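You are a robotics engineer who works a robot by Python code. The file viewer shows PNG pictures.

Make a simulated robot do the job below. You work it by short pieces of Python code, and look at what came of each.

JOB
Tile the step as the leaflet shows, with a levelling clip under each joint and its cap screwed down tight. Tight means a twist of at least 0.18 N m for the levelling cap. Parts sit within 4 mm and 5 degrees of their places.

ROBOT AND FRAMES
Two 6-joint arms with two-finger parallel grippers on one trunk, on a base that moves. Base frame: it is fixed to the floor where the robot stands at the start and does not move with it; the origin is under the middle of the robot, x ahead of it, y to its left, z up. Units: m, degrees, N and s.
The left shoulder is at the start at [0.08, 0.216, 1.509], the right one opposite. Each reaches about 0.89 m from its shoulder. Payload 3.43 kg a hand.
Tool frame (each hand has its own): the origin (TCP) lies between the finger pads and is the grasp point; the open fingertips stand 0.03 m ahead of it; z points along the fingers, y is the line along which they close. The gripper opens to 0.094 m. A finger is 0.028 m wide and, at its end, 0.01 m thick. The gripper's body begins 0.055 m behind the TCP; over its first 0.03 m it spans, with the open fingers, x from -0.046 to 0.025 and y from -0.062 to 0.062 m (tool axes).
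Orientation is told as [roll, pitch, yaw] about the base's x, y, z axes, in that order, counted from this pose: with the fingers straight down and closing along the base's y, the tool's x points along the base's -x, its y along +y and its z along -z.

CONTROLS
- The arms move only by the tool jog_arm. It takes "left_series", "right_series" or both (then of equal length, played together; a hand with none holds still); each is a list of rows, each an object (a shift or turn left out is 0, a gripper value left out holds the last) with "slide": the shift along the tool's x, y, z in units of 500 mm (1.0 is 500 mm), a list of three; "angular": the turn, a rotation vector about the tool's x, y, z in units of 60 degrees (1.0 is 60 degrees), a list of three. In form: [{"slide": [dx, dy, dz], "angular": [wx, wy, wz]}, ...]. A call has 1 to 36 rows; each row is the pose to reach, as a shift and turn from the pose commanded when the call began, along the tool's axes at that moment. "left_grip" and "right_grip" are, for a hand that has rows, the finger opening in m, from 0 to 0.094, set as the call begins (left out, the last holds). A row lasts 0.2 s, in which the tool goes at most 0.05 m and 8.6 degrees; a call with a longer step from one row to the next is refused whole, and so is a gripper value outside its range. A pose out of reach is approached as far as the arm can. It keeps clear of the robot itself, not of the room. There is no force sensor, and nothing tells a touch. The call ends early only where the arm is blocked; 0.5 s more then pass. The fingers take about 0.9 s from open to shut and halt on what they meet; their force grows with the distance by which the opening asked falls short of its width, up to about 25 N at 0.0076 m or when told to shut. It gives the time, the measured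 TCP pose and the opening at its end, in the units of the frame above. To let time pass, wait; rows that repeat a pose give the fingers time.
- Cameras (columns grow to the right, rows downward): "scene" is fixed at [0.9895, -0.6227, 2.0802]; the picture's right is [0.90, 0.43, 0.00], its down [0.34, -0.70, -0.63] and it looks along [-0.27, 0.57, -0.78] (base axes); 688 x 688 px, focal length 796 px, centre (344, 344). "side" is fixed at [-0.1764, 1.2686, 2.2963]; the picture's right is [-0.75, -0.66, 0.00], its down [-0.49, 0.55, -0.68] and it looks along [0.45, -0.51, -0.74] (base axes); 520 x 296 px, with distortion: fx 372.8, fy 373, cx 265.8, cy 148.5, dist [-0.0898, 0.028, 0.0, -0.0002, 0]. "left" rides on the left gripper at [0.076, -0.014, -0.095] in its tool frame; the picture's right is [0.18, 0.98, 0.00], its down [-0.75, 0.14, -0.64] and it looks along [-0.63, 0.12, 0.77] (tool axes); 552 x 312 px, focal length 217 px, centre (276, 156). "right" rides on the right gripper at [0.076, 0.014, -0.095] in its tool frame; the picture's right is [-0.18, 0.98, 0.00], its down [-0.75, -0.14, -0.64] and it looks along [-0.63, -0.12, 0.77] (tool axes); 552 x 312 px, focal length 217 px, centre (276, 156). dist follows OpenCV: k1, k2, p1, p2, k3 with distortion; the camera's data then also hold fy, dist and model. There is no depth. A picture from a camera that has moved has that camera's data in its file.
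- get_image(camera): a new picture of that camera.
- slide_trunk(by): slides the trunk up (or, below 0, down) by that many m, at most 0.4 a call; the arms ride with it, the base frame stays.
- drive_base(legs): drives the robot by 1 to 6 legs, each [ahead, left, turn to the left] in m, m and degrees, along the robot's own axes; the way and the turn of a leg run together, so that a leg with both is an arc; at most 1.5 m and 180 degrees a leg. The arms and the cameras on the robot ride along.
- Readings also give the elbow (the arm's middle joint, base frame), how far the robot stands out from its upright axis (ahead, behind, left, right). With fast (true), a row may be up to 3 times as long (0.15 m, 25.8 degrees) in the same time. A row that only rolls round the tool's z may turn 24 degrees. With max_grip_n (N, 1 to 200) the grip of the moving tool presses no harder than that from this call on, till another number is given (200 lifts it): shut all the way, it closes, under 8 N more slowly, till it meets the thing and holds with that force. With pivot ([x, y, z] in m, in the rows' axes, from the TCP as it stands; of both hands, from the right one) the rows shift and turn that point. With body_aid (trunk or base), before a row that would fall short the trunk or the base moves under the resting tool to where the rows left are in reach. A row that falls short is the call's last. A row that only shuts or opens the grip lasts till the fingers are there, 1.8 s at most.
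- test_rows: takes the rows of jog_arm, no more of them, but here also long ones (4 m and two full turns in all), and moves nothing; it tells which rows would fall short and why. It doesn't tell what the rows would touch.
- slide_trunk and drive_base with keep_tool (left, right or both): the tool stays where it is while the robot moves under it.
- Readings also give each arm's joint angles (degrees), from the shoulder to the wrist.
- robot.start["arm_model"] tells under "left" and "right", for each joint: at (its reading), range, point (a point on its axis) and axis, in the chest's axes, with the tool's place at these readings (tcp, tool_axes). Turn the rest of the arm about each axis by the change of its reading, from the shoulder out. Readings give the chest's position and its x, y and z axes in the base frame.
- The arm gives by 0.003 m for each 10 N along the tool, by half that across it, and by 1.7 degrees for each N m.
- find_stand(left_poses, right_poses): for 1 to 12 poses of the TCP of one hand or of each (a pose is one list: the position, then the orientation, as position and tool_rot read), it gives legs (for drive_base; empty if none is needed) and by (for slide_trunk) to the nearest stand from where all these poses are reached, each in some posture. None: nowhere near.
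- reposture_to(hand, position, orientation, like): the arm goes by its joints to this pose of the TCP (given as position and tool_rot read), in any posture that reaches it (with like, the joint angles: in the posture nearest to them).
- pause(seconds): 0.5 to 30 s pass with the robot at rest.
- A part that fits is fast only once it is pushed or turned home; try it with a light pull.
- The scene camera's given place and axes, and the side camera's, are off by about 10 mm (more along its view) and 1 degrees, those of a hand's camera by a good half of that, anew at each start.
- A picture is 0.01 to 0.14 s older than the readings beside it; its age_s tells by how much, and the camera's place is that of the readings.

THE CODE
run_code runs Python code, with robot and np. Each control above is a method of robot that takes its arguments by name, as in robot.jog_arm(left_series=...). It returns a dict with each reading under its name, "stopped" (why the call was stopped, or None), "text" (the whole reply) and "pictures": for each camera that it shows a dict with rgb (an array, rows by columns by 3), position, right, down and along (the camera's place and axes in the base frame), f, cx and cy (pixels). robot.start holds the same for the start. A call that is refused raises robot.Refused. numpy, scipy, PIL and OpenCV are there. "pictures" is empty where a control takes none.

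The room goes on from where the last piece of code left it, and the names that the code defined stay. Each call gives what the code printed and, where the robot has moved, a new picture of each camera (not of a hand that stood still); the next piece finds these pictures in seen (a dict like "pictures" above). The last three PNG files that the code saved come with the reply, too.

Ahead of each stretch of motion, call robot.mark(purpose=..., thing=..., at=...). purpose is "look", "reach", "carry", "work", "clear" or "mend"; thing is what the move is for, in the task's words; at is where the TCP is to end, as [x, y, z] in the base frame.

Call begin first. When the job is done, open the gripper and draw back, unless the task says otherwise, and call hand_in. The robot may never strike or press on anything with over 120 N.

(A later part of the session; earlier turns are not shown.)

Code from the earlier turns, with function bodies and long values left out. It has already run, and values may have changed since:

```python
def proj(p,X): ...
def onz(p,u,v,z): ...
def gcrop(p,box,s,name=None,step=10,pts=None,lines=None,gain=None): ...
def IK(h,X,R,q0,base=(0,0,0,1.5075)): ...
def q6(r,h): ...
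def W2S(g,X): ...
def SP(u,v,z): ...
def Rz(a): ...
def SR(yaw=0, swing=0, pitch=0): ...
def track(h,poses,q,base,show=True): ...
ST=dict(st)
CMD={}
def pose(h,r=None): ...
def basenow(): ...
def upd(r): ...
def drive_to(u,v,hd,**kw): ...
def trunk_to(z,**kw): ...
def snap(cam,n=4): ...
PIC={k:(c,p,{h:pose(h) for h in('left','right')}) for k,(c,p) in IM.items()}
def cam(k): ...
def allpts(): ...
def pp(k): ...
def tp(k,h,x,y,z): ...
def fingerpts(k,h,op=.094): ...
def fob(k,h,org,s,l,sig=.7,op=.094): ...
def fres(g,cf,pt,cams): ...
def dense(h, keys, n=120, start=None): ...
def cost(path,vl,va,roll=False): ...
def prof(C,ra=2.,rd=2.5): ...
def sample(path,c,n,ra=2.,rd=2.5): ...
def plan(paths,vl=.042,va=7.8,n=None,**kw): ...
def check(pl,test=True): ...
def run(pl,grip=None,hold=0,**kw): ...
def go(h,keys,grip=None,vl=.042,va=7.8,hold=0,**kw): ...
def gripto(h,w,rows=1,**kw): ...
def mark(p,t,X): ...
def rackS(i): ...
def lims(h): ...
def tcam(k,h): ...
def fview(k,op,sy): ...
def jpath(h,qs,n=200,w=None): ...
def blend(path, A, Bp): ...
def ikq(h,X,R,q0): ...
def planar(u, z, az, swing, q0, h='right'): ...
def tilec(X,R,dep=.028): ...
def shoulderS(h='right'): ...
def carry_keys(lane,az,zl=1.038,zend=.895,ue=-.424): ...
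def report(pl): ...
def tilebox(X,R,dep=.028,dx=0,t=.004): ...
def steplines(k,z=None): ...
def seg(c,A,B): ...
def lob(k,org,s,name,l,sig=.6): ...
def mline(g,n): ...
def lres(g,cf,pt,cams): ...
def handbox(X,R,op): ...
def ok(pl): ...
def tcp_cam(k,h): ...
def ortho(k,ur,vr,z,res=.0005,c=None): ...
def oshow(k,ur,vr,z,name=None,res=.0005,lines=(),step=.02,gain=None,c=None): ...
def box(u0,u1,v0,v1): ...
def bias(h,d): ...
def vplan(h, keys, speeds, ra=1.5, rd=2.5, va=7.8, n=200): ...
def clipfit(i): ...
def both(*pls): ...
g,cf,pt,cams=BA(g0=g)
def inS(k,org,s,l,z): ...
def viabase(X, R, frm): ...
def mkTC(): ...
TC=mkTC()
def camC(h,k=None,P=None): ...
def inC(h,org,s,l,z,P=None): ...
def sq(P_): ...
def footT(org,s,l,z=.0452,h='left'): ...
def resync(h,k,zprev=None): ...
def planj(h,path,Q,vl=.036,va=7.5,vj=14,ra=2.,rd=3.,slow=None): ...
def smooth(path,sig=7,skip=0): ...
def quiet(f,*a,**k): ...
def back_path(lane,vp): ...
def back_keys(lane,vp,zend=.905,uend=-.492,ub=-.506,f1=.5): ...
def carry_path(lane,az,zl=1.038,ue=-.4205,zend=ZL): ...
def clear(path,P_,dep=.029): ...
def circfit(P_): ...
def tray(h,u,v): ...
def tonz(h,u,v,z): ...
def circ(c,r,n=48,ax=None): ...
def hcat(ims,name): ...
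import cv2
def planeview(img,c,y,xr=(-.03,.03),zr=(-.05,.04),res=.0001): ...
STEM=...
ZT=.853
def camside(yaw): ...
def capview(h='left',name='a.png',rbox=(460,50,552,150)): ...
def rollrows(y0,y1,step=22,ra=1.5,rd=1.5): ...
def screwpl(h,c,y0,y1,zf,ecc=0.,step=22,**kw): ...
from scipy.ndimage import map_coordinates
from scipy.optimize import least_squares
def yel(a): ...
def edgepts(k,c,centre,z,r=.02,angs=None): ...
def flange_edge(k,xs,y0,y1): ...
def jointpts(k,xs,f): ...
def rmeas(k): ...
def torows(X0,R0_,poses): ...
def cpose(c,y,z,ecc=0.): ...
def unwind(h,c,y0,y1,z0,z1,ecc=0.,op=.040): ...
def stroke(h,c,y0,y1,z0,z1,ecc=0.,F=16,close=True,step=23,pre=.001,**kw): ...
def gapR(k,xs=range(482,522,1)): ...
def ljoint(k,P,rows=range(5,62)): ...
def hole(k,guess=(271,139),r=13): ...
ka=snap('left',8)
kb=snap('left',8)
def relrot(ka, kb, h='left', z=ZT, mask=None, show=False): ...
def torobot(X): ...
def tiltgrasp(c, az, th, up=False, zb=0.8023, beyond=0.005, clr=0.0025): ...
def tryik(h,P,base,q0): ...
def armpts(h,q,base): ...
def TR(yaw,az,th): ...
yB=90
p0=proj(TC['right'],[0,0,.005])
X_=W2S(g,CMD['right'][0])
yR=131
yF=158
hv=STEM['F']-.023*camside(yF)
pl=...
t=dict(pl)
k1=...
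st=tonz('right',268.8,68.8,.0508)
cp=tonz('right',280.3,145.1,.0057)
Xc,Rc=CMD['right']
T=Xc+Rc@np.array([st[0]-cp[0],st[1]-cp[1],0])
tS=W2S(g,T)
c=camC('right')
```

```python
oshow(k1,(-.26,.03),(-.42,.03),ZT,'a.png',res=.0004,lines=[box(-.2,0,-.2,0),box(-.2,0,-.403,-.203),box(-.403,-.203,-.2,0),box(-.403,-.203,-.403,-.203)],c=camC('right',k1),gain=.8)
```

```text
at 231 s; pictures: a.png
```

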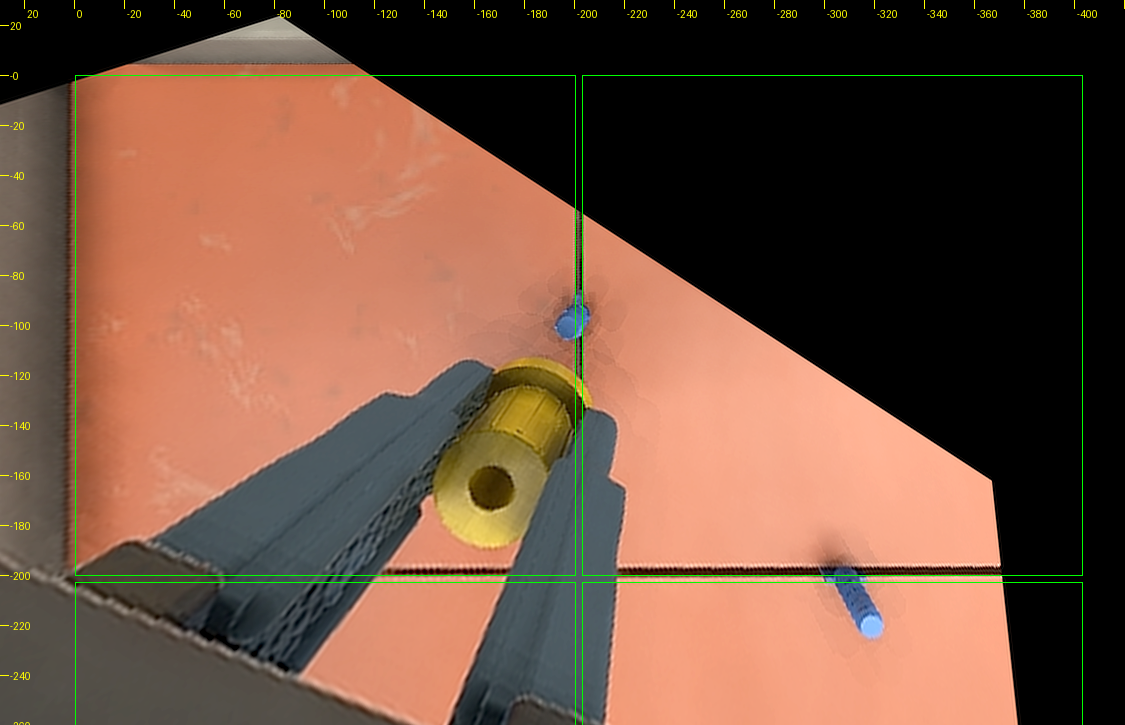

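```python
st=tonz('right',268.8,68.8,.0498); T=Xc+Rc@np.array([st[0]-cp[0],st[1]-cp[1],0]); tS=W2S(g,T); cF=tS[:2]; print(cF)
pl=vplan('right',[(SP(*cF,.9205),SR(yF)),(SP(*cF,.9055),SR(yF))],[.012,.004])
for X,R in pl['right']: print(W2S(g,X).round(4),end=' ')
mark('carry','levelling cap',pl['right'][-1][0]); run(pl)
k2=snap('right',8); print(hole(k2,p0),tcp_cam(k2,'right'))
ks=snap('scene',8); p=proj(cam(ks),SP(*STEM['F'],.88))
hcat([gcrop(PIC[k2][1],(220,40,340,175),5,gain=.8),gcrop(PIC[ks][1],(int(p[0])-30,int(p[1])-35,int(p[0])+30,int(p[1])+25),11,gain=.7)],'a.png')
```

```text
[-0.0952 -0.2018]
[-0.1185 -0.1938  0.926 ] [-0.1092 -0.197   0.9254] [-0.0993 -0.2003  0.9236] [-0.0952 -0.2018  0.9188] [-0.0952 -0.2018  0.9153] [-0.0952 -0.2018  0.9117] [-0.0952 -0.2018  0.9083] [-0.0952 -0.2018  0.9062] [-0.0952 -0.2018  0.9055] right S [-0.0968 -0.2028  0.9081] rot [0.1, 0.3, 165.3] open 0.0274 q [  44.    -2.8  111.1   -0.1 -108.2 -166.7] | dev mm [-1.6 -1.   2.6] deg(tool) [-0.1   0.3   0.35]
t 232.6 base [ 0.2189  0.3141 42.747   1.4121] stopped None
snap R122
[280.3528 145.0826   9.6129   7.6701] [-0.0939 -0.2025  0.9079]
snap sc123
at 233 s; pictures: scene, right, side, a.png
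```

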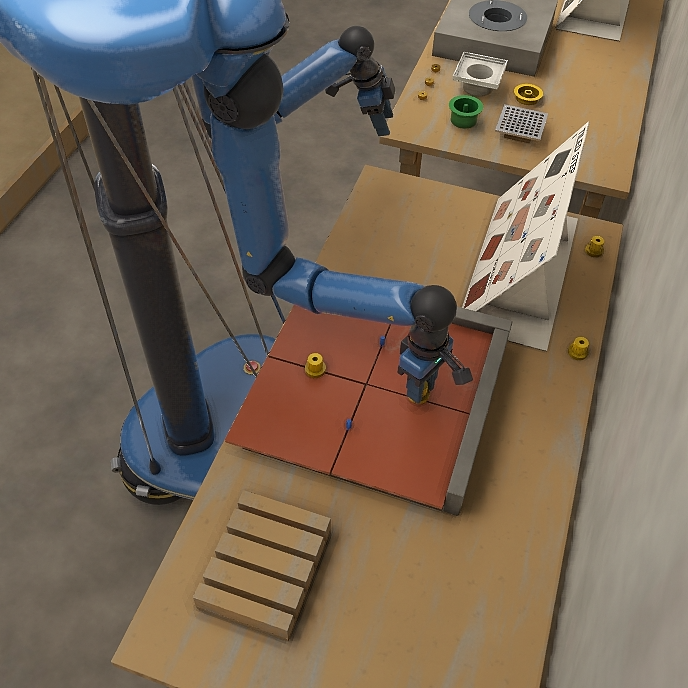

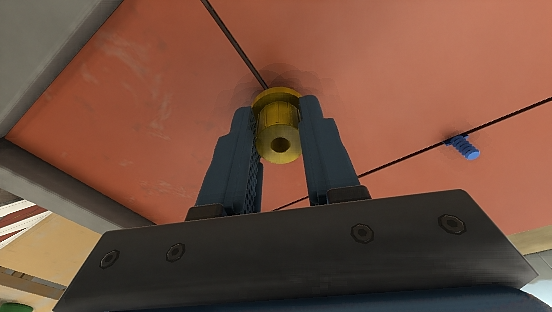

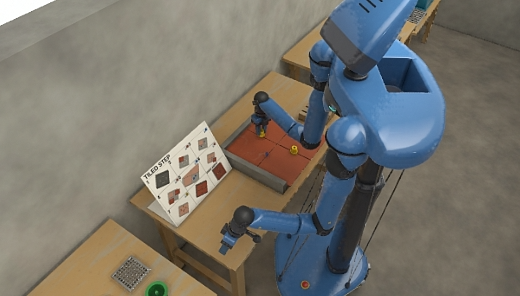

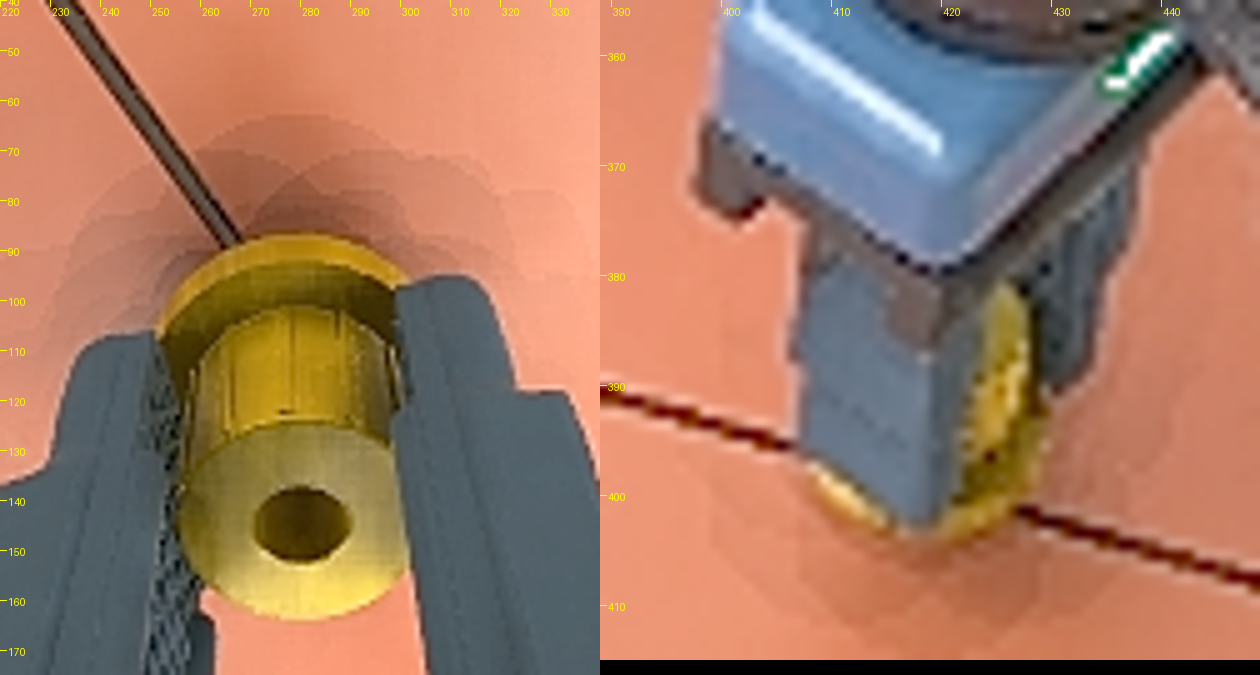

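```python
yE=-175
pl=screwpl('right',cF,yF,yE,lambda s,y:.908-.0037*s-.0025*max(0,1-s*2)**1-.0005*min(1,(1-s)*5),0.,23)
mark('work','levelling cap',pl['right'][-1][0]); run(pl)
k3=snap('right',8); print(hole(k3,p0),tcp_cam(k3,'right'))
zF=.9043
unwind('right',cF,yE,yF-180,zF,zF)
ka=snap('right',8); print(hole(ka,p0))
run(screwpl('right',cF,yF-180,yF,lambda s,y:zF,0,23))
kb=snap('right',8); print(hole(kb,p0))
hcat([gcrop(PIC[k][1],(230,50,330,175),4.5,gain=.8) for k in(k3,ka,kb)],'a.png')
for k,y in((ka,yF-180),(kb,yF)):
    h_=hole(k,p0); print(tonz('right',h_[0],h_[1],.0057), W2S(g,onz(camC('right',P=cpose(cF,y,zF)),h_[0],h_[1],zF-.0057)))
```

```text
right S [-0.0957 -0.2018  0.9054] rot [0.1, 0.0, -167.6] open 0.0274 q [  43.9   -2.9  110.8   -0.1 -107.8  166.4] | dev mm [-0.5 -0.1  1.1] deg(tool) [-0.1  -0.    0.25]
t 236.3 base [ 0.2201  0.3156 42.7508  1.4115] stopped None
snap R124
[280.173  145.1983   9.4999   7.5169] [-0.0955 -0.1996  0.9049]
right S [-0.096  -0.2014  0.9045] rot [-0.1, 0.1, -14.3] open 0.04 q [  43.9   -2.9  110.6   -0.1 -107.9   13. ] | dev mm [-0.8  0.4  0.2] deg(tool) [ 0.1   0.1  -0.05]
t 239.4 base [ 0.22    0.3154 42.7551  1.4115] stopped None
snap R125
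Traceback (most recent call last):
  File "code115", line 7, in <module>
    ka=snap('right',8); print(hole(ka,p0))
                              ~~~~^^^^^^^
  File "code98", line 5, in hole
    yy,xx=np.mgrid[-r:r+1,-r:r+1]; lo=np.median(I[np.hypot(xx,yy)<4])
                                                ~^^^^^^^^^^^^^^^^^^^
IndexError: boolean index did not match indexed array along axis 1; size of axis is 0 but size of corresponding boolean axis is 27
at 239 s; pictures: scene, right, side
```

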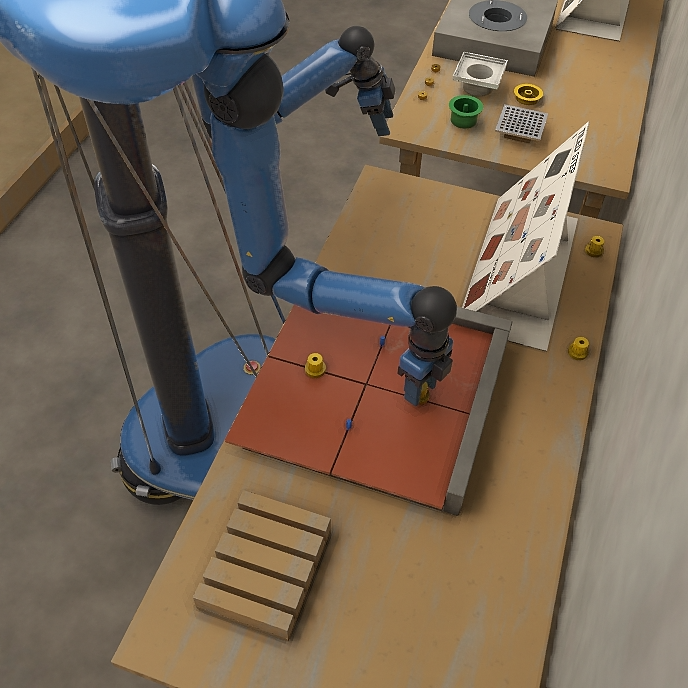

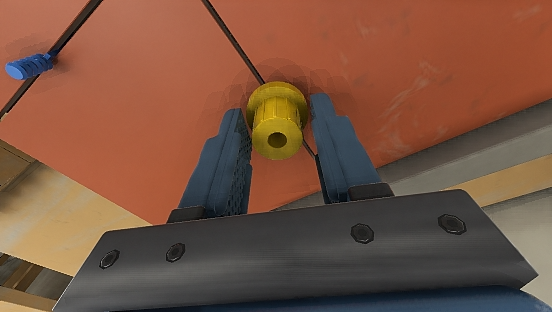

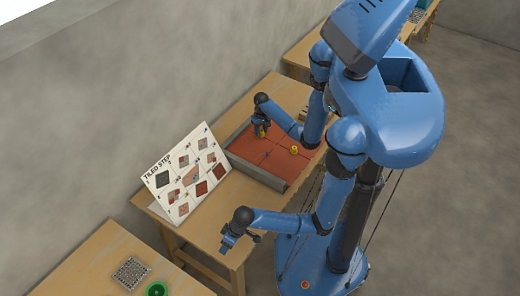

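```python
hole0=hole
def hole(k,guess=None,r=13):
    a=PIC[k][1]['rgb'].astype(float); I=cv2.GaussianBlur(a[...,0]+a[...,1],(0,0),3)
    if guess is None: guess=(271,141) if k[0]=='L' else (279,143)
    x0,y0=int(guess[0]),int(guess[1]); w=I[y0-9:y0+10,x0-9:x0+10]
    ring=cv2.GaussianBlur(a[...,0]+a[...,1],(0,0),8)[y0-9:y0+10,x0-9:x0+10]
    i,j=np.unravel_index(np.argmin(w-ring),w.shape)
    return hole0(k,(x0-9+j,y0-9+i),r)
print(hole(ka))
run(screwpl('right',cF,yF-180,yF,lambda s,y:zF,0,23))
kb=snap('right',8); print(hole(kb))
hcat([gcrop(PIC[k][1],(230,50,330,175),4.5,gain=.8) for k in(k3,ka,kb)],'a.png')
for k,y in((ka,yF-180),(kb,yF)):
    h_=hole(k); print(tonz('right',h_[0],h_[1],.0057), W2S(g,onz(camC('right',P=cpose(cF,y,zF)),h_[0],h_[1],zF-.0057)))
```

```text
[277.3384 140.2225   9.6585   7.9349]
right S [-0.0956 -0.2017  0.9042] rot [-0.1, 0.1, 165.7] open 0.04 q [  44.1   -2.9  110.6    0.2 -107.6 -167. ] | dev mm [-0.5  0.  -0.1] deg(tool) [ 0.1   0.1  -0.05]
t 241.8 base [ 0.22    0.3154 42.7551  1.4115] stopped None
snap R126
[281.2164 145.3096   9.5751   7.6538]
[ 0.0037 -0.0007  0.0057] [-0.0989 -0.201   0.8986]
[-0.0001  0.0008  0.0057] [-0.0956 -0.2024  0.8986]
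at 242 s; pictures: scene, right, side, a.png
```

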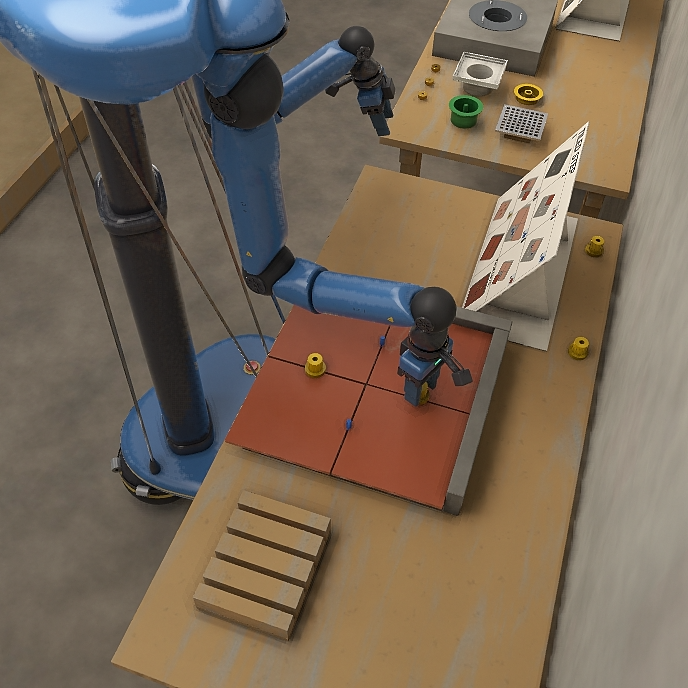

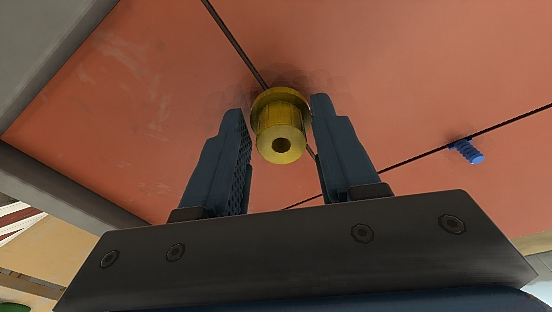

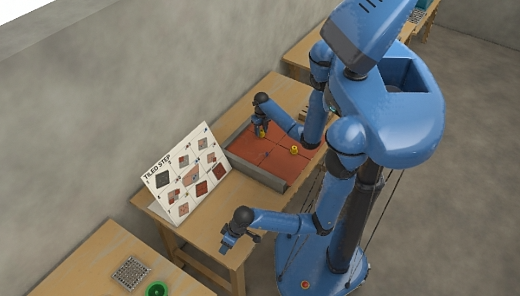

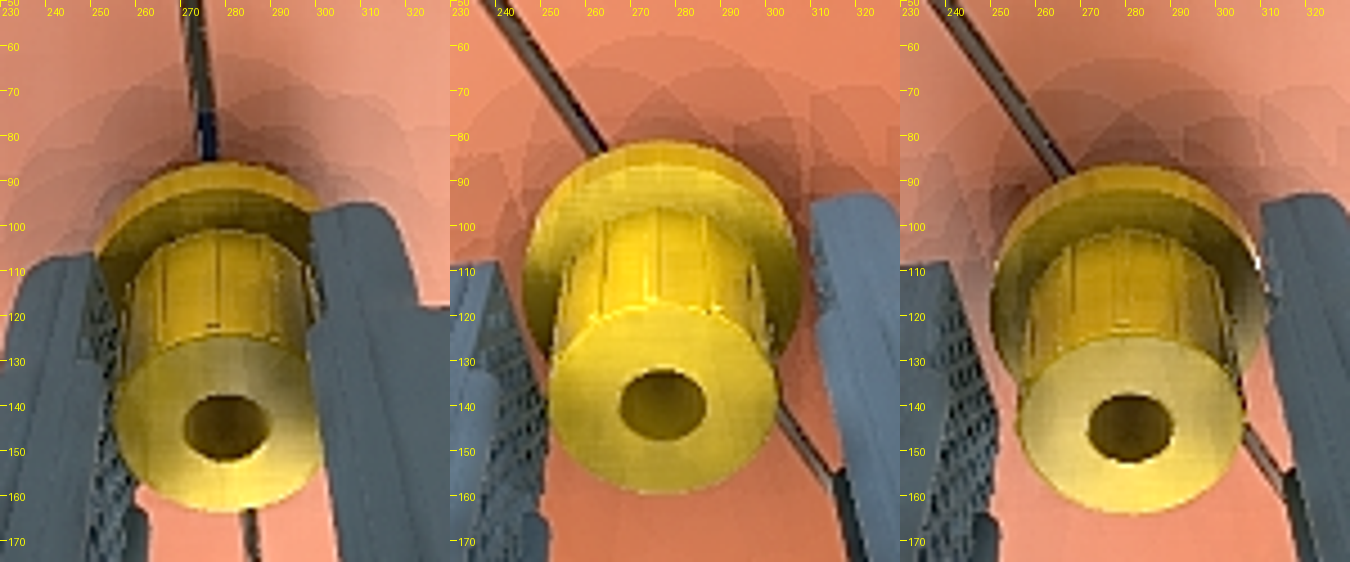

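```python
AX={'left':np.array([.0002,.0008]),'right':np.array([.0018,.0001])}
def capoff(h,k,z=.0057):
    h_=hole(k); return tonz(h,h_[0],h_[1],z)[:2]-AX[h]
def capcentre(h,k,z=.0057):
    o=capoff(h,k,z); X,R=CMD[h]; return W2S(g,X+R@np.array([o[0],o[1],0]))[:2],o
cF=np.array([-.0972,-.2017]); ecc=-.0019; z=zF
for i in range(3):
    mark('work','levelling cap',SP(*cF,z-.0037))
    stroke('right',cF,yF,yE,z,z-.0037,ecc,F=12,pre=.0007); z-=.0037
    k=snap('right',6); print('held',hole(k).round(1),capoff('right',k).round(4))
    if i==2: break
    pl=screwpl('right',cF,yE,yF,lambda s,y:z,0,23); pl['right']=[CMD['right']]+pl['right']; run(pl,{'right':.04})
    k=snap('right',6); cc,o=capcentre('right',k); print('open',hole(k).round(1),cc.round(4),o.round(4))
    if np.abs(o).max()>.0025: print('unexpected offset'); break
    ecc=0.
zF=z; kF4=k
gcrop(PIC[k][1],(220,20,340,175),5,'a.png',gain=.8)
```

```text
right S [-0.0964 -0.2014  0.9013] rot [-0.2, -0.1, -167.6] open 0.0257 q [  44.1   -2.9  110.1    0.2 -107.3  166.4] | dev mm [-1.1  0.1  0.7] deg(tool) [ 0.2  -0.1   0.25]
t 246.6 base [ 0.2198  0.3155 42.7508  1.4115] stopped None
snap R127
held [280.1 145.    9.4   7.6] [-0.0016  0.0001]
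right S [-0.098  -0.2021  0.9016] rot [0.2, -0.2, 165.8] open 0.0404 q [  44.    -3.2  110.4    0.  -107.4 -167.2] | dev mm [-0.8 -0.4  1. ] deg(tool) [-0.2  -0.2  -0.15]
t 250.8 base [ 0.2199  0.3154 42.7551  1.4115] stopped None
snap R128
open [279.5 142.1   9.6   7.9] [-0.0969 -0.202 ] [0.0004 0.0002]
right S [-0.0976 -0.2006  0.8973] rot [-0.1, 0.2, -167.3] open 0.0272 q [  44.1   -3.5  110.     0.1 -106.3  166. ] | dev mm [-0.4  1.1  0.4] deg(tool) [ 0.1   0.2  -0.05]
t 255.4 base [ 0.2198  0.3153 42.7508  1.4115] stopped None
snap R129
held [279.5 143.3   9.6   7.9] [-0.0003 -0.    ]
right S [-0.098  -0.2009  0.8963] rot [0.2, 0.1, 165.9] open 0.0399 q [  44.    -3.5  109.8   -0.1 -106.3 -167. ] | dev mm [-0.8  0.8 -0.6] deg(tool) [-0.2   0.1  -0.25]
t 259.6 base [ 0.22    0.3153 42.7551  1.4115] stopped None
snap R130
open [280.  144.1   9.8   7.9] [-0.0982 -0.2015] [-0.001   0.0002]
right S [-0.0979 -0.2024  0.8937] rot [0.0, 0.0, -167.4] open 0.0266 q [  44.    -3.5  109.4    0.  -105.9  166.1] | dev mm [-0.7 -0.7  0.5] deg(tool) [0.   0.   0.05]
t 264.4 base [ 0.2199  0.3153 42.7551  1.4115] stopped None
snap R131
held [279.5 143.    9.7   8. ] [-0.0001  0.    ]
at 264 s; pictures: scene, right, side, a.png
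```

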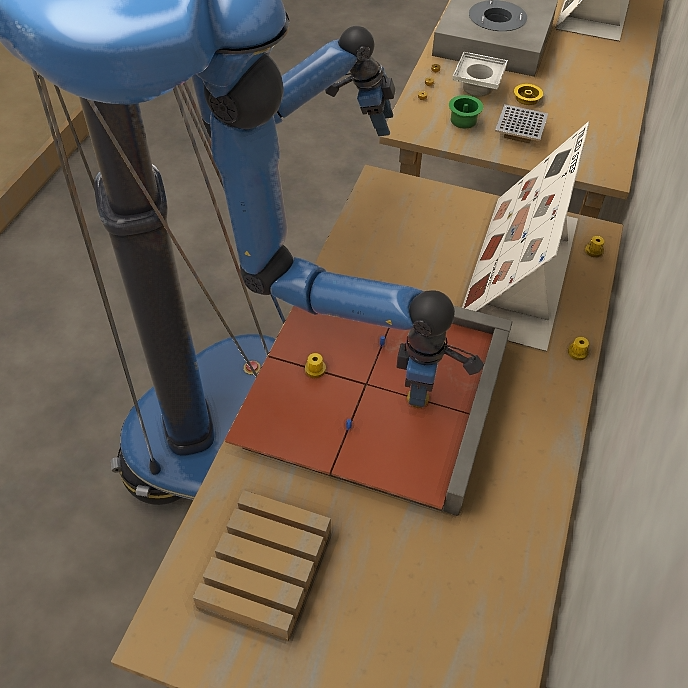

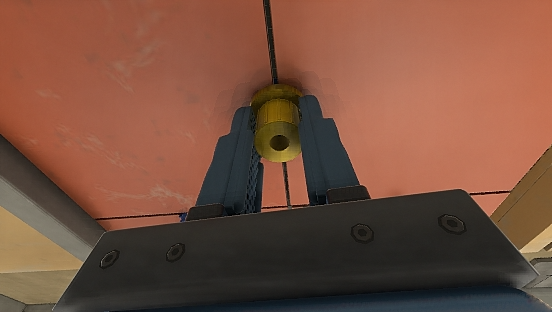

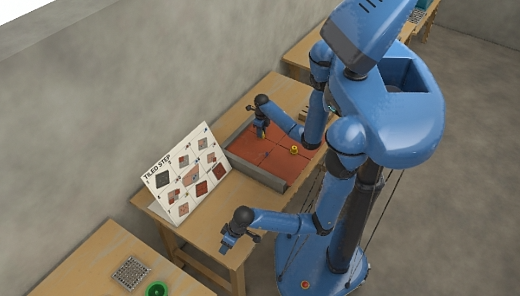

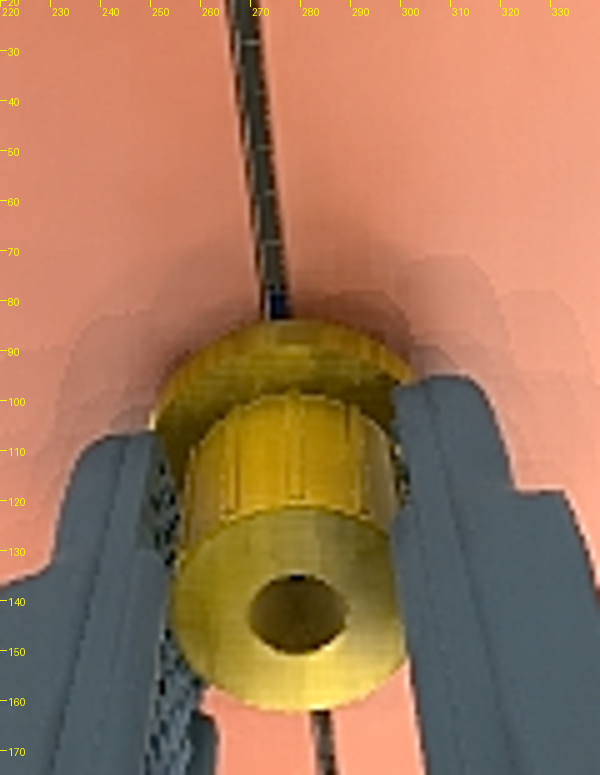

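```python
cF=np.array([-.0976,-.2016])
mark('work','levelling cap',SP(*cF,zF-.001))
pl=screwpl('right',cF,yE,5,lambda s,y:zF,0,23); pl['right']=[CMD['right']]+pl['right']; run(pl,{'right':.04})
k=snap('right',6); print('open',hole(k).round(1),capcentre('right',k))
stroke('right',cF,5,-160,zF,zF-.001,0,F=18,step=16,rd=3,pre=0)
kl_=snap('right',10); print(hole(kl_)); q_l=q6(ST,'right')
hcat([gcrop(PIC[k_][1],(220,40,340,175),5,gain=.8) for k_ in(k,kl_)],'a.png'); print('expected j7',166.2-15,q_l)
```

```text
right S [-0.0982 -0.2023  0.8932] rot [0.3, 0.0, 12.9] open 0.04 q [  44.3   -3.6  109.4    0.4 -105.8  -14.3] | dev mm [-0.6 -0.7  0. ] deg(tool) [-0.3   0.   -0.25]
t 267.2 base [ 0.22    0.3154 42.7551  1.4115] stopped None
snap R132
open [279.1 143.6   9.9   7.7] (array([-0.097 , -0.2018]), array([-0.0006, -0.0003]))
right S [-0.0988 -0.2021  0.8927] rot [0.0, 0.0, -152.6] open 0.0255 q [  44.    -3.5  109.2    0.  -105.6  151.3] | dev mm [-1.2 -0.5  0.5] deg(tool) [0.   0.   0.25]
t 271.2 base [ 0.2198  0.3153 42.7508  1.4115] stopped None
snap R133
[279.4921 144.2074   9.5841   7.9297]
expected j7 151.2 [  44.    -3.5  109.2    0.  -105.6  151.3]
at 271 s; pictures: scene, right, side, a.png
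```

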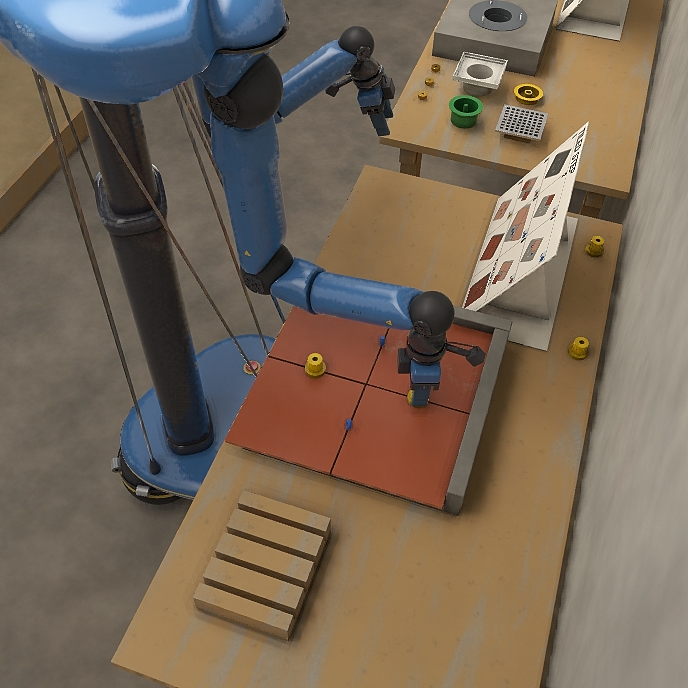

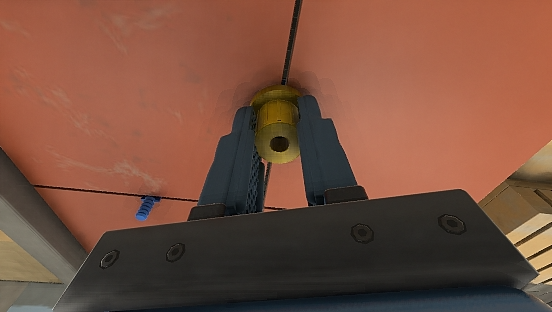

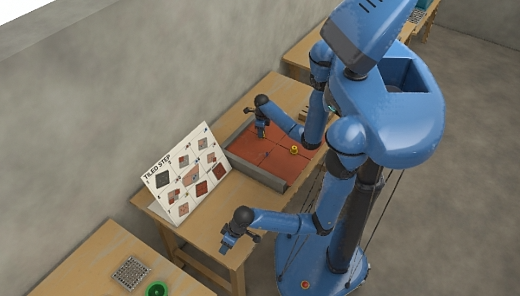

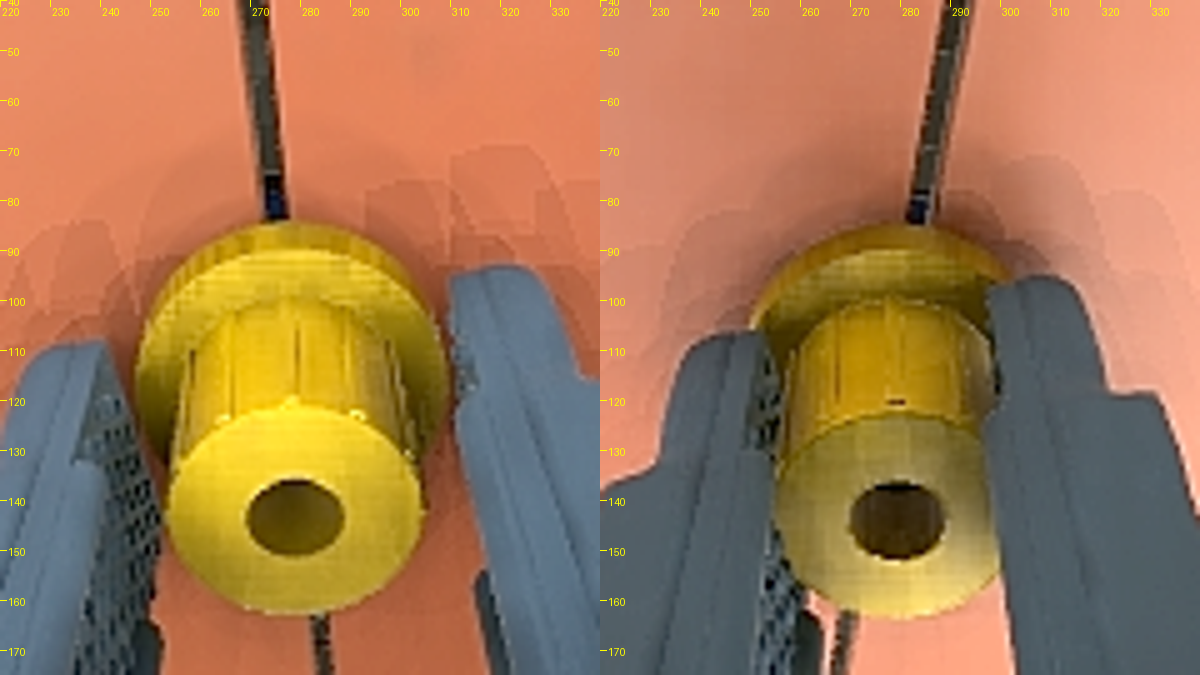

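```python
stroke('right',cF,-160,-178,zF-.001,zF-.0012,0,close=False,step=9,pre=0)
kl_=snap('right',10); print(hole(kl_)); q_l=q6(ST,'right')
gripto('right',.04)
ku=snap('right',10); print(hole(ku)); print(q_l,q6(ST,'right'))
def relrot2(ka,kb,h,z=ZT):
    # turn of the hand about its z between two pictures, from all the static scene that it sees (far things weigh as pure turn)
    c=TC[h]; out=[]
    for k in(ka,kb):
        a=PIC[k][1]['rgb'].astype(np.float32).mean(2); a=a/(cv2.GaussianBlur(a,(0,0),10)+3); out.append(cv2.GaussianBlur(a,(0,0),.8))
    H,W=out[0].shape; yy,xx=np.mgrid[0:H,0:W]
    body=(yy>(196+ (xx-80)*.075-8)) if h=='left' else (yy>(232-(xx-100)*.118-8))
    m=~body&(xx>6)&(xx<W-6)&(yy>6)&~((xx>140)&(xx<425)&(yy>72))
    gy,gx=np.gradient(out[0]); m&=np.hypot(gx,gy)>.012
    i,j=np.nonzero(m)
    d=c['along']+((j+.5-c['cx'])/c['f'])[:,None]*c['right']+((i+.5-c['cy'])/c['f'])[:,None]*c['down']
    zt=W2S(g,CMD[h][0])[2]-z
    P_=c['position']+d*((zt-c['position'][2])/np.clip(d[:,2],.15,None))[:,None]
    X,R=CMD[h]; Ws=np.array([W2S(g,X+R@p) for p in P_]); keep=(Ws[:,0]>-.405)&(Ws[:,0]<.003)&(Ws[:,1]>-.405)&(Ws[:,1]<.003)&(d[:,2]>.15)
    i,j,P_=i[keep],j[keep],P_[keep]
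    def f(p):
        uv=proj(c,P_@Rz(p[0]).T+np.array([p[1],p[2],p[3]])*1e-3)-.5
        return np.r_[map_coordinates(out[1],[uv[:,1],uv[:,0]],order=1,mode='nearest')-out[0][i,j],p[1:]*.05]
    s=least_squares(f,[0,0,0,0],jac='3-point',loss='soft_l1',f_scale=.02)
    print('turn deg',s.x[0].round(3),'-> N m',(-s.x[0]/1.7).round(3),'shift mm',s.x[1:].round(2),'n',len(i))
    return s.x
relrot2(kl_,ku,'right')
hcat([gcrop(PIC[k_][1],(220,40,340,175),5,gain=.8) for k_ in(kl_,ku)],'a.png')
```

```text
right S [-0.0991 -0.2021  0.8926] rot [-0.1, 0.0, -170.1] open 0.0264 q [  44.1   -3.6  109.2    0.  -105.6  168.7] | dev mm [-1.5 -0.5  0.6] deg(tool) [ 0.1  -0.   -0.25]
t 272.4 base [ 0.22    0.3154 42.7589  1.4115] stopped None
snap R134
[279.5082 144.0037   9.5693   7.9653]
right S [-0.0989 -0.2021  0.8923] rot [0.0, 0.0, -170.5] open 0.0403 q [  44.1   -3.6  109.2    0.  -105.6  169.1] | dev mm [-1.3 -0.5  0.3] deg(tool) [0.   0.   0.15]
t 273.1 base [ 0.2201  0.3154 42.7508  1.4115] stopped None
snap R135
[279.6318 144.5446   9.7923   7.7265]
[  44.1   -3.6  109.2    0.  -105.6  168.7] [  44.1   -3.6  109.2    0.  -105.6  169.1]
turn deg -0.446 -> N m 0.263 shift mm [-0.16  0.02 -0.31] n 4978
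at 273 s; pictures: scene, right, side, a.png
```

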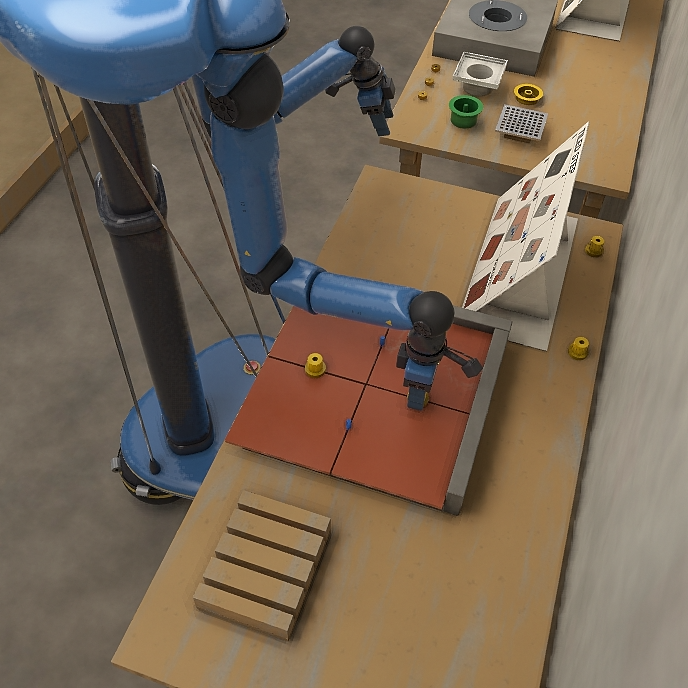

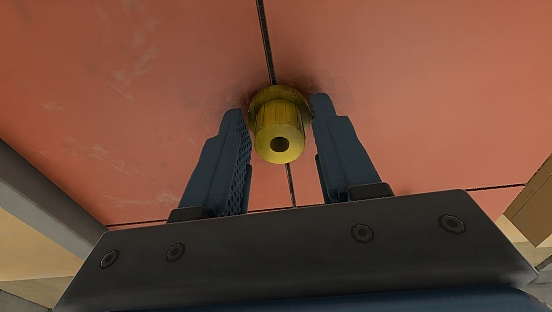

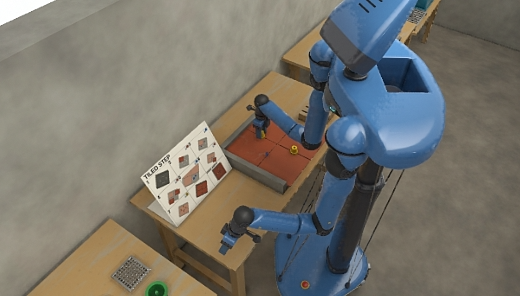

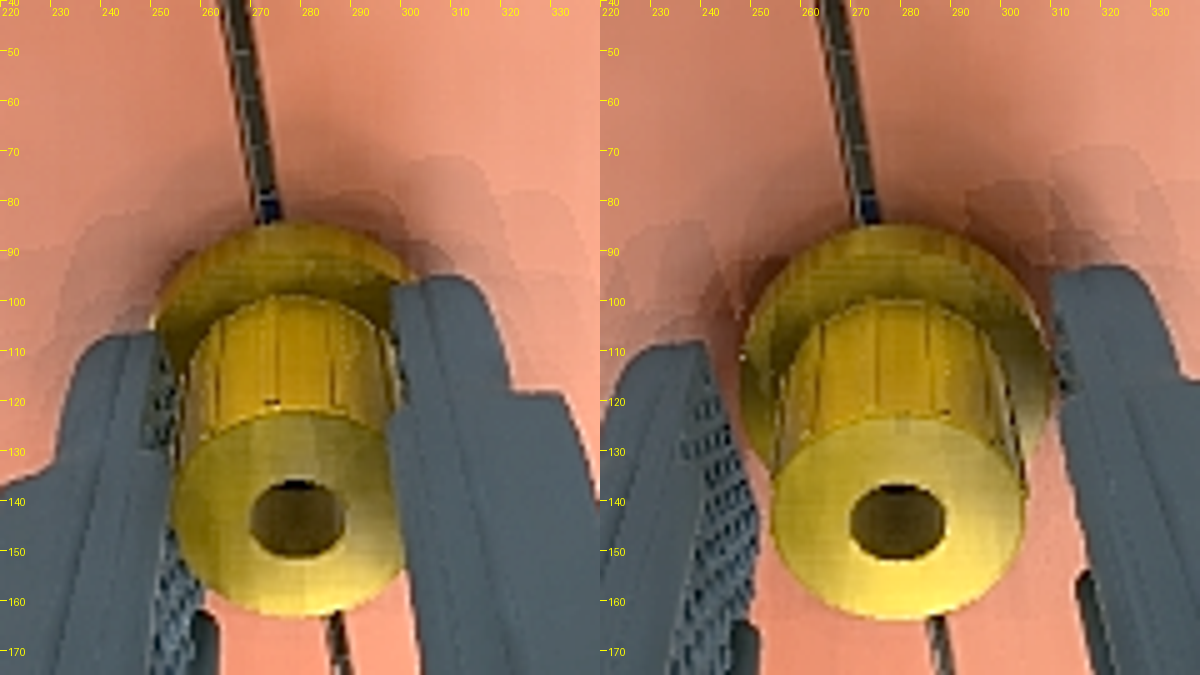

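```python
from scipy.spatial import cKDTree
def boxpts(x,y,z,d=.006):
    ax=[np.linspace(a,b,max(2,int(abs(b-a)/d)+1)) for a,b in(x,y,z)]
    P_=np.stack(np.meshgrid(*ax,indexing='ij'),-1); m=np.zeros(P_.shape[:3],bool)
    m[0]=m[-1]=True;m[:,0]=m[:,-1]=True;m[:,:,0]=m[:,:,-1]=True
    return P_[m]
def handpts(h,op):
    o={}; f=[]
    for s in(1,-1):
        for z in np.arange(.03,-.056,-.005):
            t=np.interp(z,[-.055,0,.008,.012,.03],[.024,.019,.018,.011,.01])
            f+=[[x,s*y,z] for x in(-.014,0,.014) for y in(op/2,op/2+t)]
    o['fing']=np.array(f)
    o['body']=np.vstack([boxpts((-.03,.027),(-.062,.062),(-.085,-.055)),boxpts((-.05,-.025),(-.028,.028),(-.125,-.06)),boxpts((-.03,.03),(-.045,.045),(-.11,-.085))])
    sy=1 if h=='right' else -1
    o['cam']=np.vstack([boxpts((.064,.108),(sy*.016-.019,sy*.016+.019),(-.128,-.083)),boxpts((.03,.07),(sy*.01-.012,sy*.01+.012),(-.14,-.115))])
    a=np.linspace(0,2*np.pi,24,endpoint=False)
    o['wrist']=np.array([[.037*np.cos(t),.037*np.sin(t),z] for t in a for z in np.arange(-.11,-.21,-.01)])
    return o
def S_(X):
    X=np.atleast_2d(X); c,s=np.cos(g['yaw']),np.sin(g['yaw']); d=X[:,:2]-[g['x0'],g['y0']]
    return np.c_[c*d[:,0]+s*d[:,1],-s*d[:,0]+c*d[:,1],X[:,2]]
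tt=np.linspace(0,1,80)
sheet=np.array([[-.08+.152*t,v,.81+.26*t] for t in tt for v in np.arange(.037,.4565,.004)])
sup=np.array([[(-.08+.152*t)*(1-s)+(.10-.028*t)*s,v,.81+.26*t] for t in tt for s in np.linspace(0,1,40) for v in(.123,.374)])
kerb=np.vstack([boxpts((0,.029),(-.382,.029),(.80,.874),.004),boxpts((-.382,.029),(0,.029),(.80,.874),.004)])
def cyl(c,r,z0,z1): return np.array([[c[0]+rr*np.cos(t),c[1]+rr*np.sin(t),z] for t in np.linspace(0,2*np.pi,24,endpoint=False) for z in np.linspace(z0,z1,8) for rr in(r,r/2)])
OBS={'sheet':cKDTree(sheet),'sup':cKDTree(sup),'kerb':cKDTree(kerb)}
def setcaps(done):
    OBS['caps']=cKDTree(np.vstack([cyl(STEM[s],.014,.853,.8865) if s in done else cyl(STEM[s],.005,.853,.875) for s in STEM]))
setcaps('NF')
WALL=.223
def clear(h,P,op,q=None,base=None):
    X,R=P; res={}
    for n,p in handpts(h,op).items():
        W=S_(X+p@R.T)
        for on,t in OBS.items(): res[n+'/'+on]=t.query(W)[0].min()
        res[n+'/wall']=WALL-W[:,0].max()
        on=(W[:,0]>-.41)&(W[:,0]<0)&(W[:,1]>-.41)&(W[:,1]<0)
        res[n+'/floor']=(W[:,2]-np.where(on,ZT,.8023)).min()
    if q is not None:
        sh,el,wr,_=armpts(h,q,base or basenow())
        for n,a,b_,r in(('fore',el,wr,.045),('upper',sh,el,.055)):
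            W=a+np.linspace(0,1,40)[:,None]*(b_-a)
            for on,t in OBS.items(): res[n+'/'+on]=t.query(W)[0].min()-r
            res[n+'/wall']=WALL-W[:,0].max()-r
    return res
def worst(res,n=4): return ', '.join('%s %.0f'%(k,v*1000) for k,v in sorted(res.items(),key=lambda x:x[1])[:n])
cC=np.array([.1718+.0015,.0542]); off=np.array([.003,0])
for az in(45,50,55,60):
    for th in(35,40,45):
        P=tiltgrasp(cC,az,th,True); q,e=IK('right',*P,np.array([20,40,40,20,-60,130.]),basenow())
        print(az,th,q.round(0),round(e,3),worst(clear('right',P,.05,q),5))
```

```text
45 35 [ 23.  31.  46.  24. -49. 136.] 0.0 cam/wall 4, fing/floor 8, fing/wall 13, body/wall 21, fore/sheet 36
45 40 [ 24.  28.  48.  30. -45. 131.] 0.0 fing/floor 8, fing/wall 14, cam/wall 14, body/wall 26, body/kerb 39
45 45 [ 25.  27.  49.  37. -42. 125.] 0.0 fing/floor 8, fing/wall 14, cam/wall 24, body/wall 31, body/kerb 32
50 35 [ 24.  33.  43.  28. -50. 128.] 0.0 cam/wall 4, fing/floor 8, fing/wall 12, body/wall 16, fore/sheet 44
50 40 [ 25.  30.  44.  34. -47. 123.] 0.0 fing/floor 8, fing/wall 13, cam/wall 13, body/wall 21, body/kerb 41
50 45 [ 26.  29.  45.  41. -44. 117.] 0.0 fing/floor 8, fing/wall 13, cam/wall 22, body/wall 25, body/kerb 35
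55 35 [ 24.  35.  39.  31. -51. 121.] 0.0 cam/wall 4, fing/floor 8, body/wall 11, fing/wall 11, body/kerb 49
55 40 [ 26.  33.  40.  37. -49. 115.] 0.0 fing/floor 8, fing/wall 12, cam/wall 12, body/wall 15, body/kerb 43
55 45 [ 27.  32.  40.  45. -47. 109.] 0.0 fing/floor 8, fing/wall 12, body/wall 19, cam/wall 20, body/kerb 38
60 35 [ 25.  38.  33.  34. -52. 113.] 0.0 cam/wall 5, body/wall 7, fing/floor 8, fing/wall 11, wrist/wall 52
60 40 [ 27.  36.  34.  41. -51. 107.] 0.0 fing/floor 8, body/wall 10, fing/wall 11, cam/wall 12, body/kerb 47
60 45 [ 28.  35.  33.  48. -49. 101.] 0.0 fing/floor 8, fing/wall 12, body/wall 14, cam/wall 18, body/kerb 43
at 273 s; pictures: none, as the robot has not moved
```

```python
cC=np.array([.1718+.0035,.0540]); offW=SP(.0035,0,0)-SP(0,0,0)
azC,thC=42,43
PC=tiltgrasp(cC,azC,thC,True,clr=.003)
def along(P,d): return (P[0]+P[1][:,2]*d,P[1])
def pathclear(h,ps,op,off=0,n=3):
    Q,E=track(h,ps,q6(ST,h),basenow())
    for P,q in zip(ps,Q): print(W2S(g,P[0]).round(3),q.round(0),worst(clear(h,(P[0]-off,P[1]),op,q),n))
keys=[(SP(*cF,.915),SR(-177)),(SP(cF[0]+.02,cF[1]+.012,.945),TR(-170,30,6)),(SP(.04,-.085,.955),TR(-150,38,27)),along(PC,-.06),PC]
pl=vplan('right',keys,[.022,.035,.04,.035,.018])
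pathclear('right',pl['right'],.046,offW); print(ok(pl))
```

```text
err 0.0 maxstep [3. 3. 9. 4. 8. 5.] min [  23.   -3.   50.   -0. -111.  133.] max [ 44.  27. 116.  31. -42. 169.]
[-0.098 -0.202  0.899] [  44.   -3.  110.   -0. -107.  169.] fing/caps 9, fing/floor 16, body/caps 67
[-0.097 -0.201  0.92 ] [  44.   -3.  113.    0. -110.  167.] fing/caps 10, fing/floor 37, fing/kerb 86
[-0.08  -0.191  0.944] [  44.   -2.  116.    4. -111.  163.] fing/caps 26, fing/floor 59, fing/kerb 74
[-0.056 -0.173  0.949] [  42.   -0.  115.    7. -107.  161.] fing/caps 38, fing/kerb 57, fing/floor 62
[-0.028 -0.149  0.952] [  40.    2.  113.   10. -102.  159.] fing/kerb 49, fing/floor 65, fing/caps 70
[-0.    -0.123  0.954] [ 37.   4. 110.  12. -97. 158.] fing/kerb 45, fing/floor 70, fing/caps 108
[ 0.027 -0.097  0.955] [ 35.   6. 106.  14. -92. 156.] fing/kerb 47, fing/floor 90, body/sheet 91
[ 0.052 -0.073  0.953] [ 33.   8. 102.  17. -86. 153.] fing/kerb 48, body/sheet 66, fing/sheet 72
[ 0.073 -0.049  0.943] [ 31.  10.  97.  18. -80. 151.] body/sheet 42, fing/kerb 45, fing/sheet 57
[ 0.093 -0.027  0.928] [ 29.  12.  90.  20. -72. 149.] body/sheet 28, fing/sheet 46, fing/kerb 50
[ 0.111 -0.007  0.91 ] [ 27.  14.  83.  22. -64. 145.] body/sheet 23, fing/sheet 50, body/kerb 52
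[0.129 0.012 0.891] [ 26.  16.  74.  26. -56. 140.] body/kerb 35, body/sheet 36, wrist/sheet 51
[0.141 0.024 0.878] [ 25.  19.  68.  27. -52. 138.] body/kerb 33, fing/wall 41, fing/floor 44
[0.15  0.032 0.865] [ 24.  21.  62.  28. -49. 136.] fing/floor 32, fing/wall 32, body/kerb 33
[0.158 0.038 0.853] [ 24.  24.  56.  30. -45. 135.] fing/floor 19, fing/wall 24, cam/wall 29
[0.162 0.043 0.845] [ 24.  26.  51.  31. -43. 133.] fing/floor 11, fing/wall 19, cam/wall 24
[0.164 0.044 0.842] [ 23.  27.  50.  31. -42. 133.] fing/floor 9, fing/wall 18, cam/wall 22
True
at 273 s; pictures: scene, side
```

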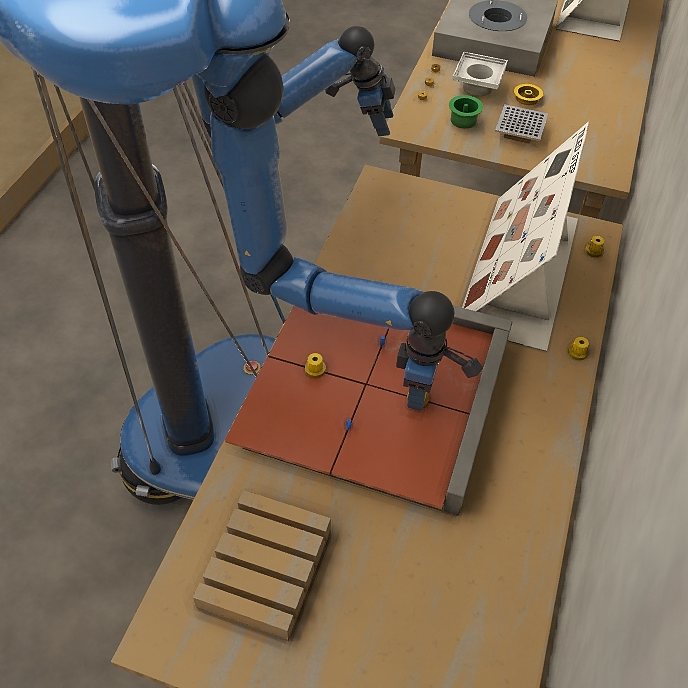

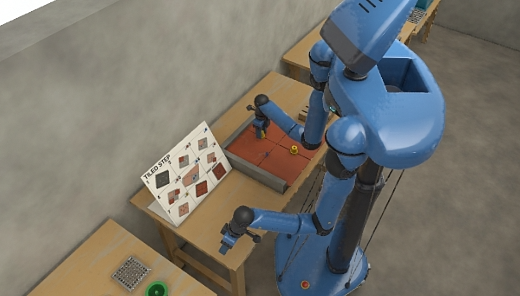

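```python
keys=[(SP(*cF,.915),SR(-177)),(SP(cF[0]+.02,cF[1]+.010,.945),TR(-170,30,6)),(SP(.062,-.088,.95),TR(-150,38,28)),along(PC,-.055),PC]
pl=vplan('right',keys,[.022,.035,.04,.035,.018])
Q,E=track('right',pl['right'],q6(ST,'right'),basenow())
allc=[clear('right',(P[0]-offW,P[1]),.046,q) for P,q in zip(pl['right'],Q)]
print(worst({k:min(c[k] for c in allc) for k in allc[0]},8))
if ok(pl):
    mark('reach','levelling cap',PC[0]); run(pl,{'right':.046})
    k=snap('right',8); c=camC('right'); print(tcp_cam(k,'right'))
    ls=[proj(c,circ(SP(*cC,z),r)) for z,r in((.8358,.014),(.8358,.0053),(.8083,.02))]
    gcrop(PIC[k][1],(200,40,360,190),6,'a.png',gain=.7,lines=ls)
```

```text
err 0.0 maxstep [2. 3. 8. 3. 8. 5.] min [  23.   -3.   50.   -0. -111.  133.] max [ 44.  27. 116.  31. -42. 169.]
fing/floor 9, fing/caps 9, fing/wall 18, cam/wall 22, body/sheet 28, body/kerb 32, body/wall 34, fing/kerb 40
right S [0.1628 0.0429 0.8429] rot [0.0, 42.7, -130.6] open 0.0463 q [ 23.3  26.4  50.3  30.6 -42.1 133.3] | dev mm [-1.2 -0.9  0.5] deg(tool) [-0.17 -0.3   0.19]
t 276.9 base [ 0.22    0.3154 42.7551  1.4115] stopped None
snap R136
[0.164  0.0454 0.8452]
at 277 s; pictures: scene, right, side, a.png
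```

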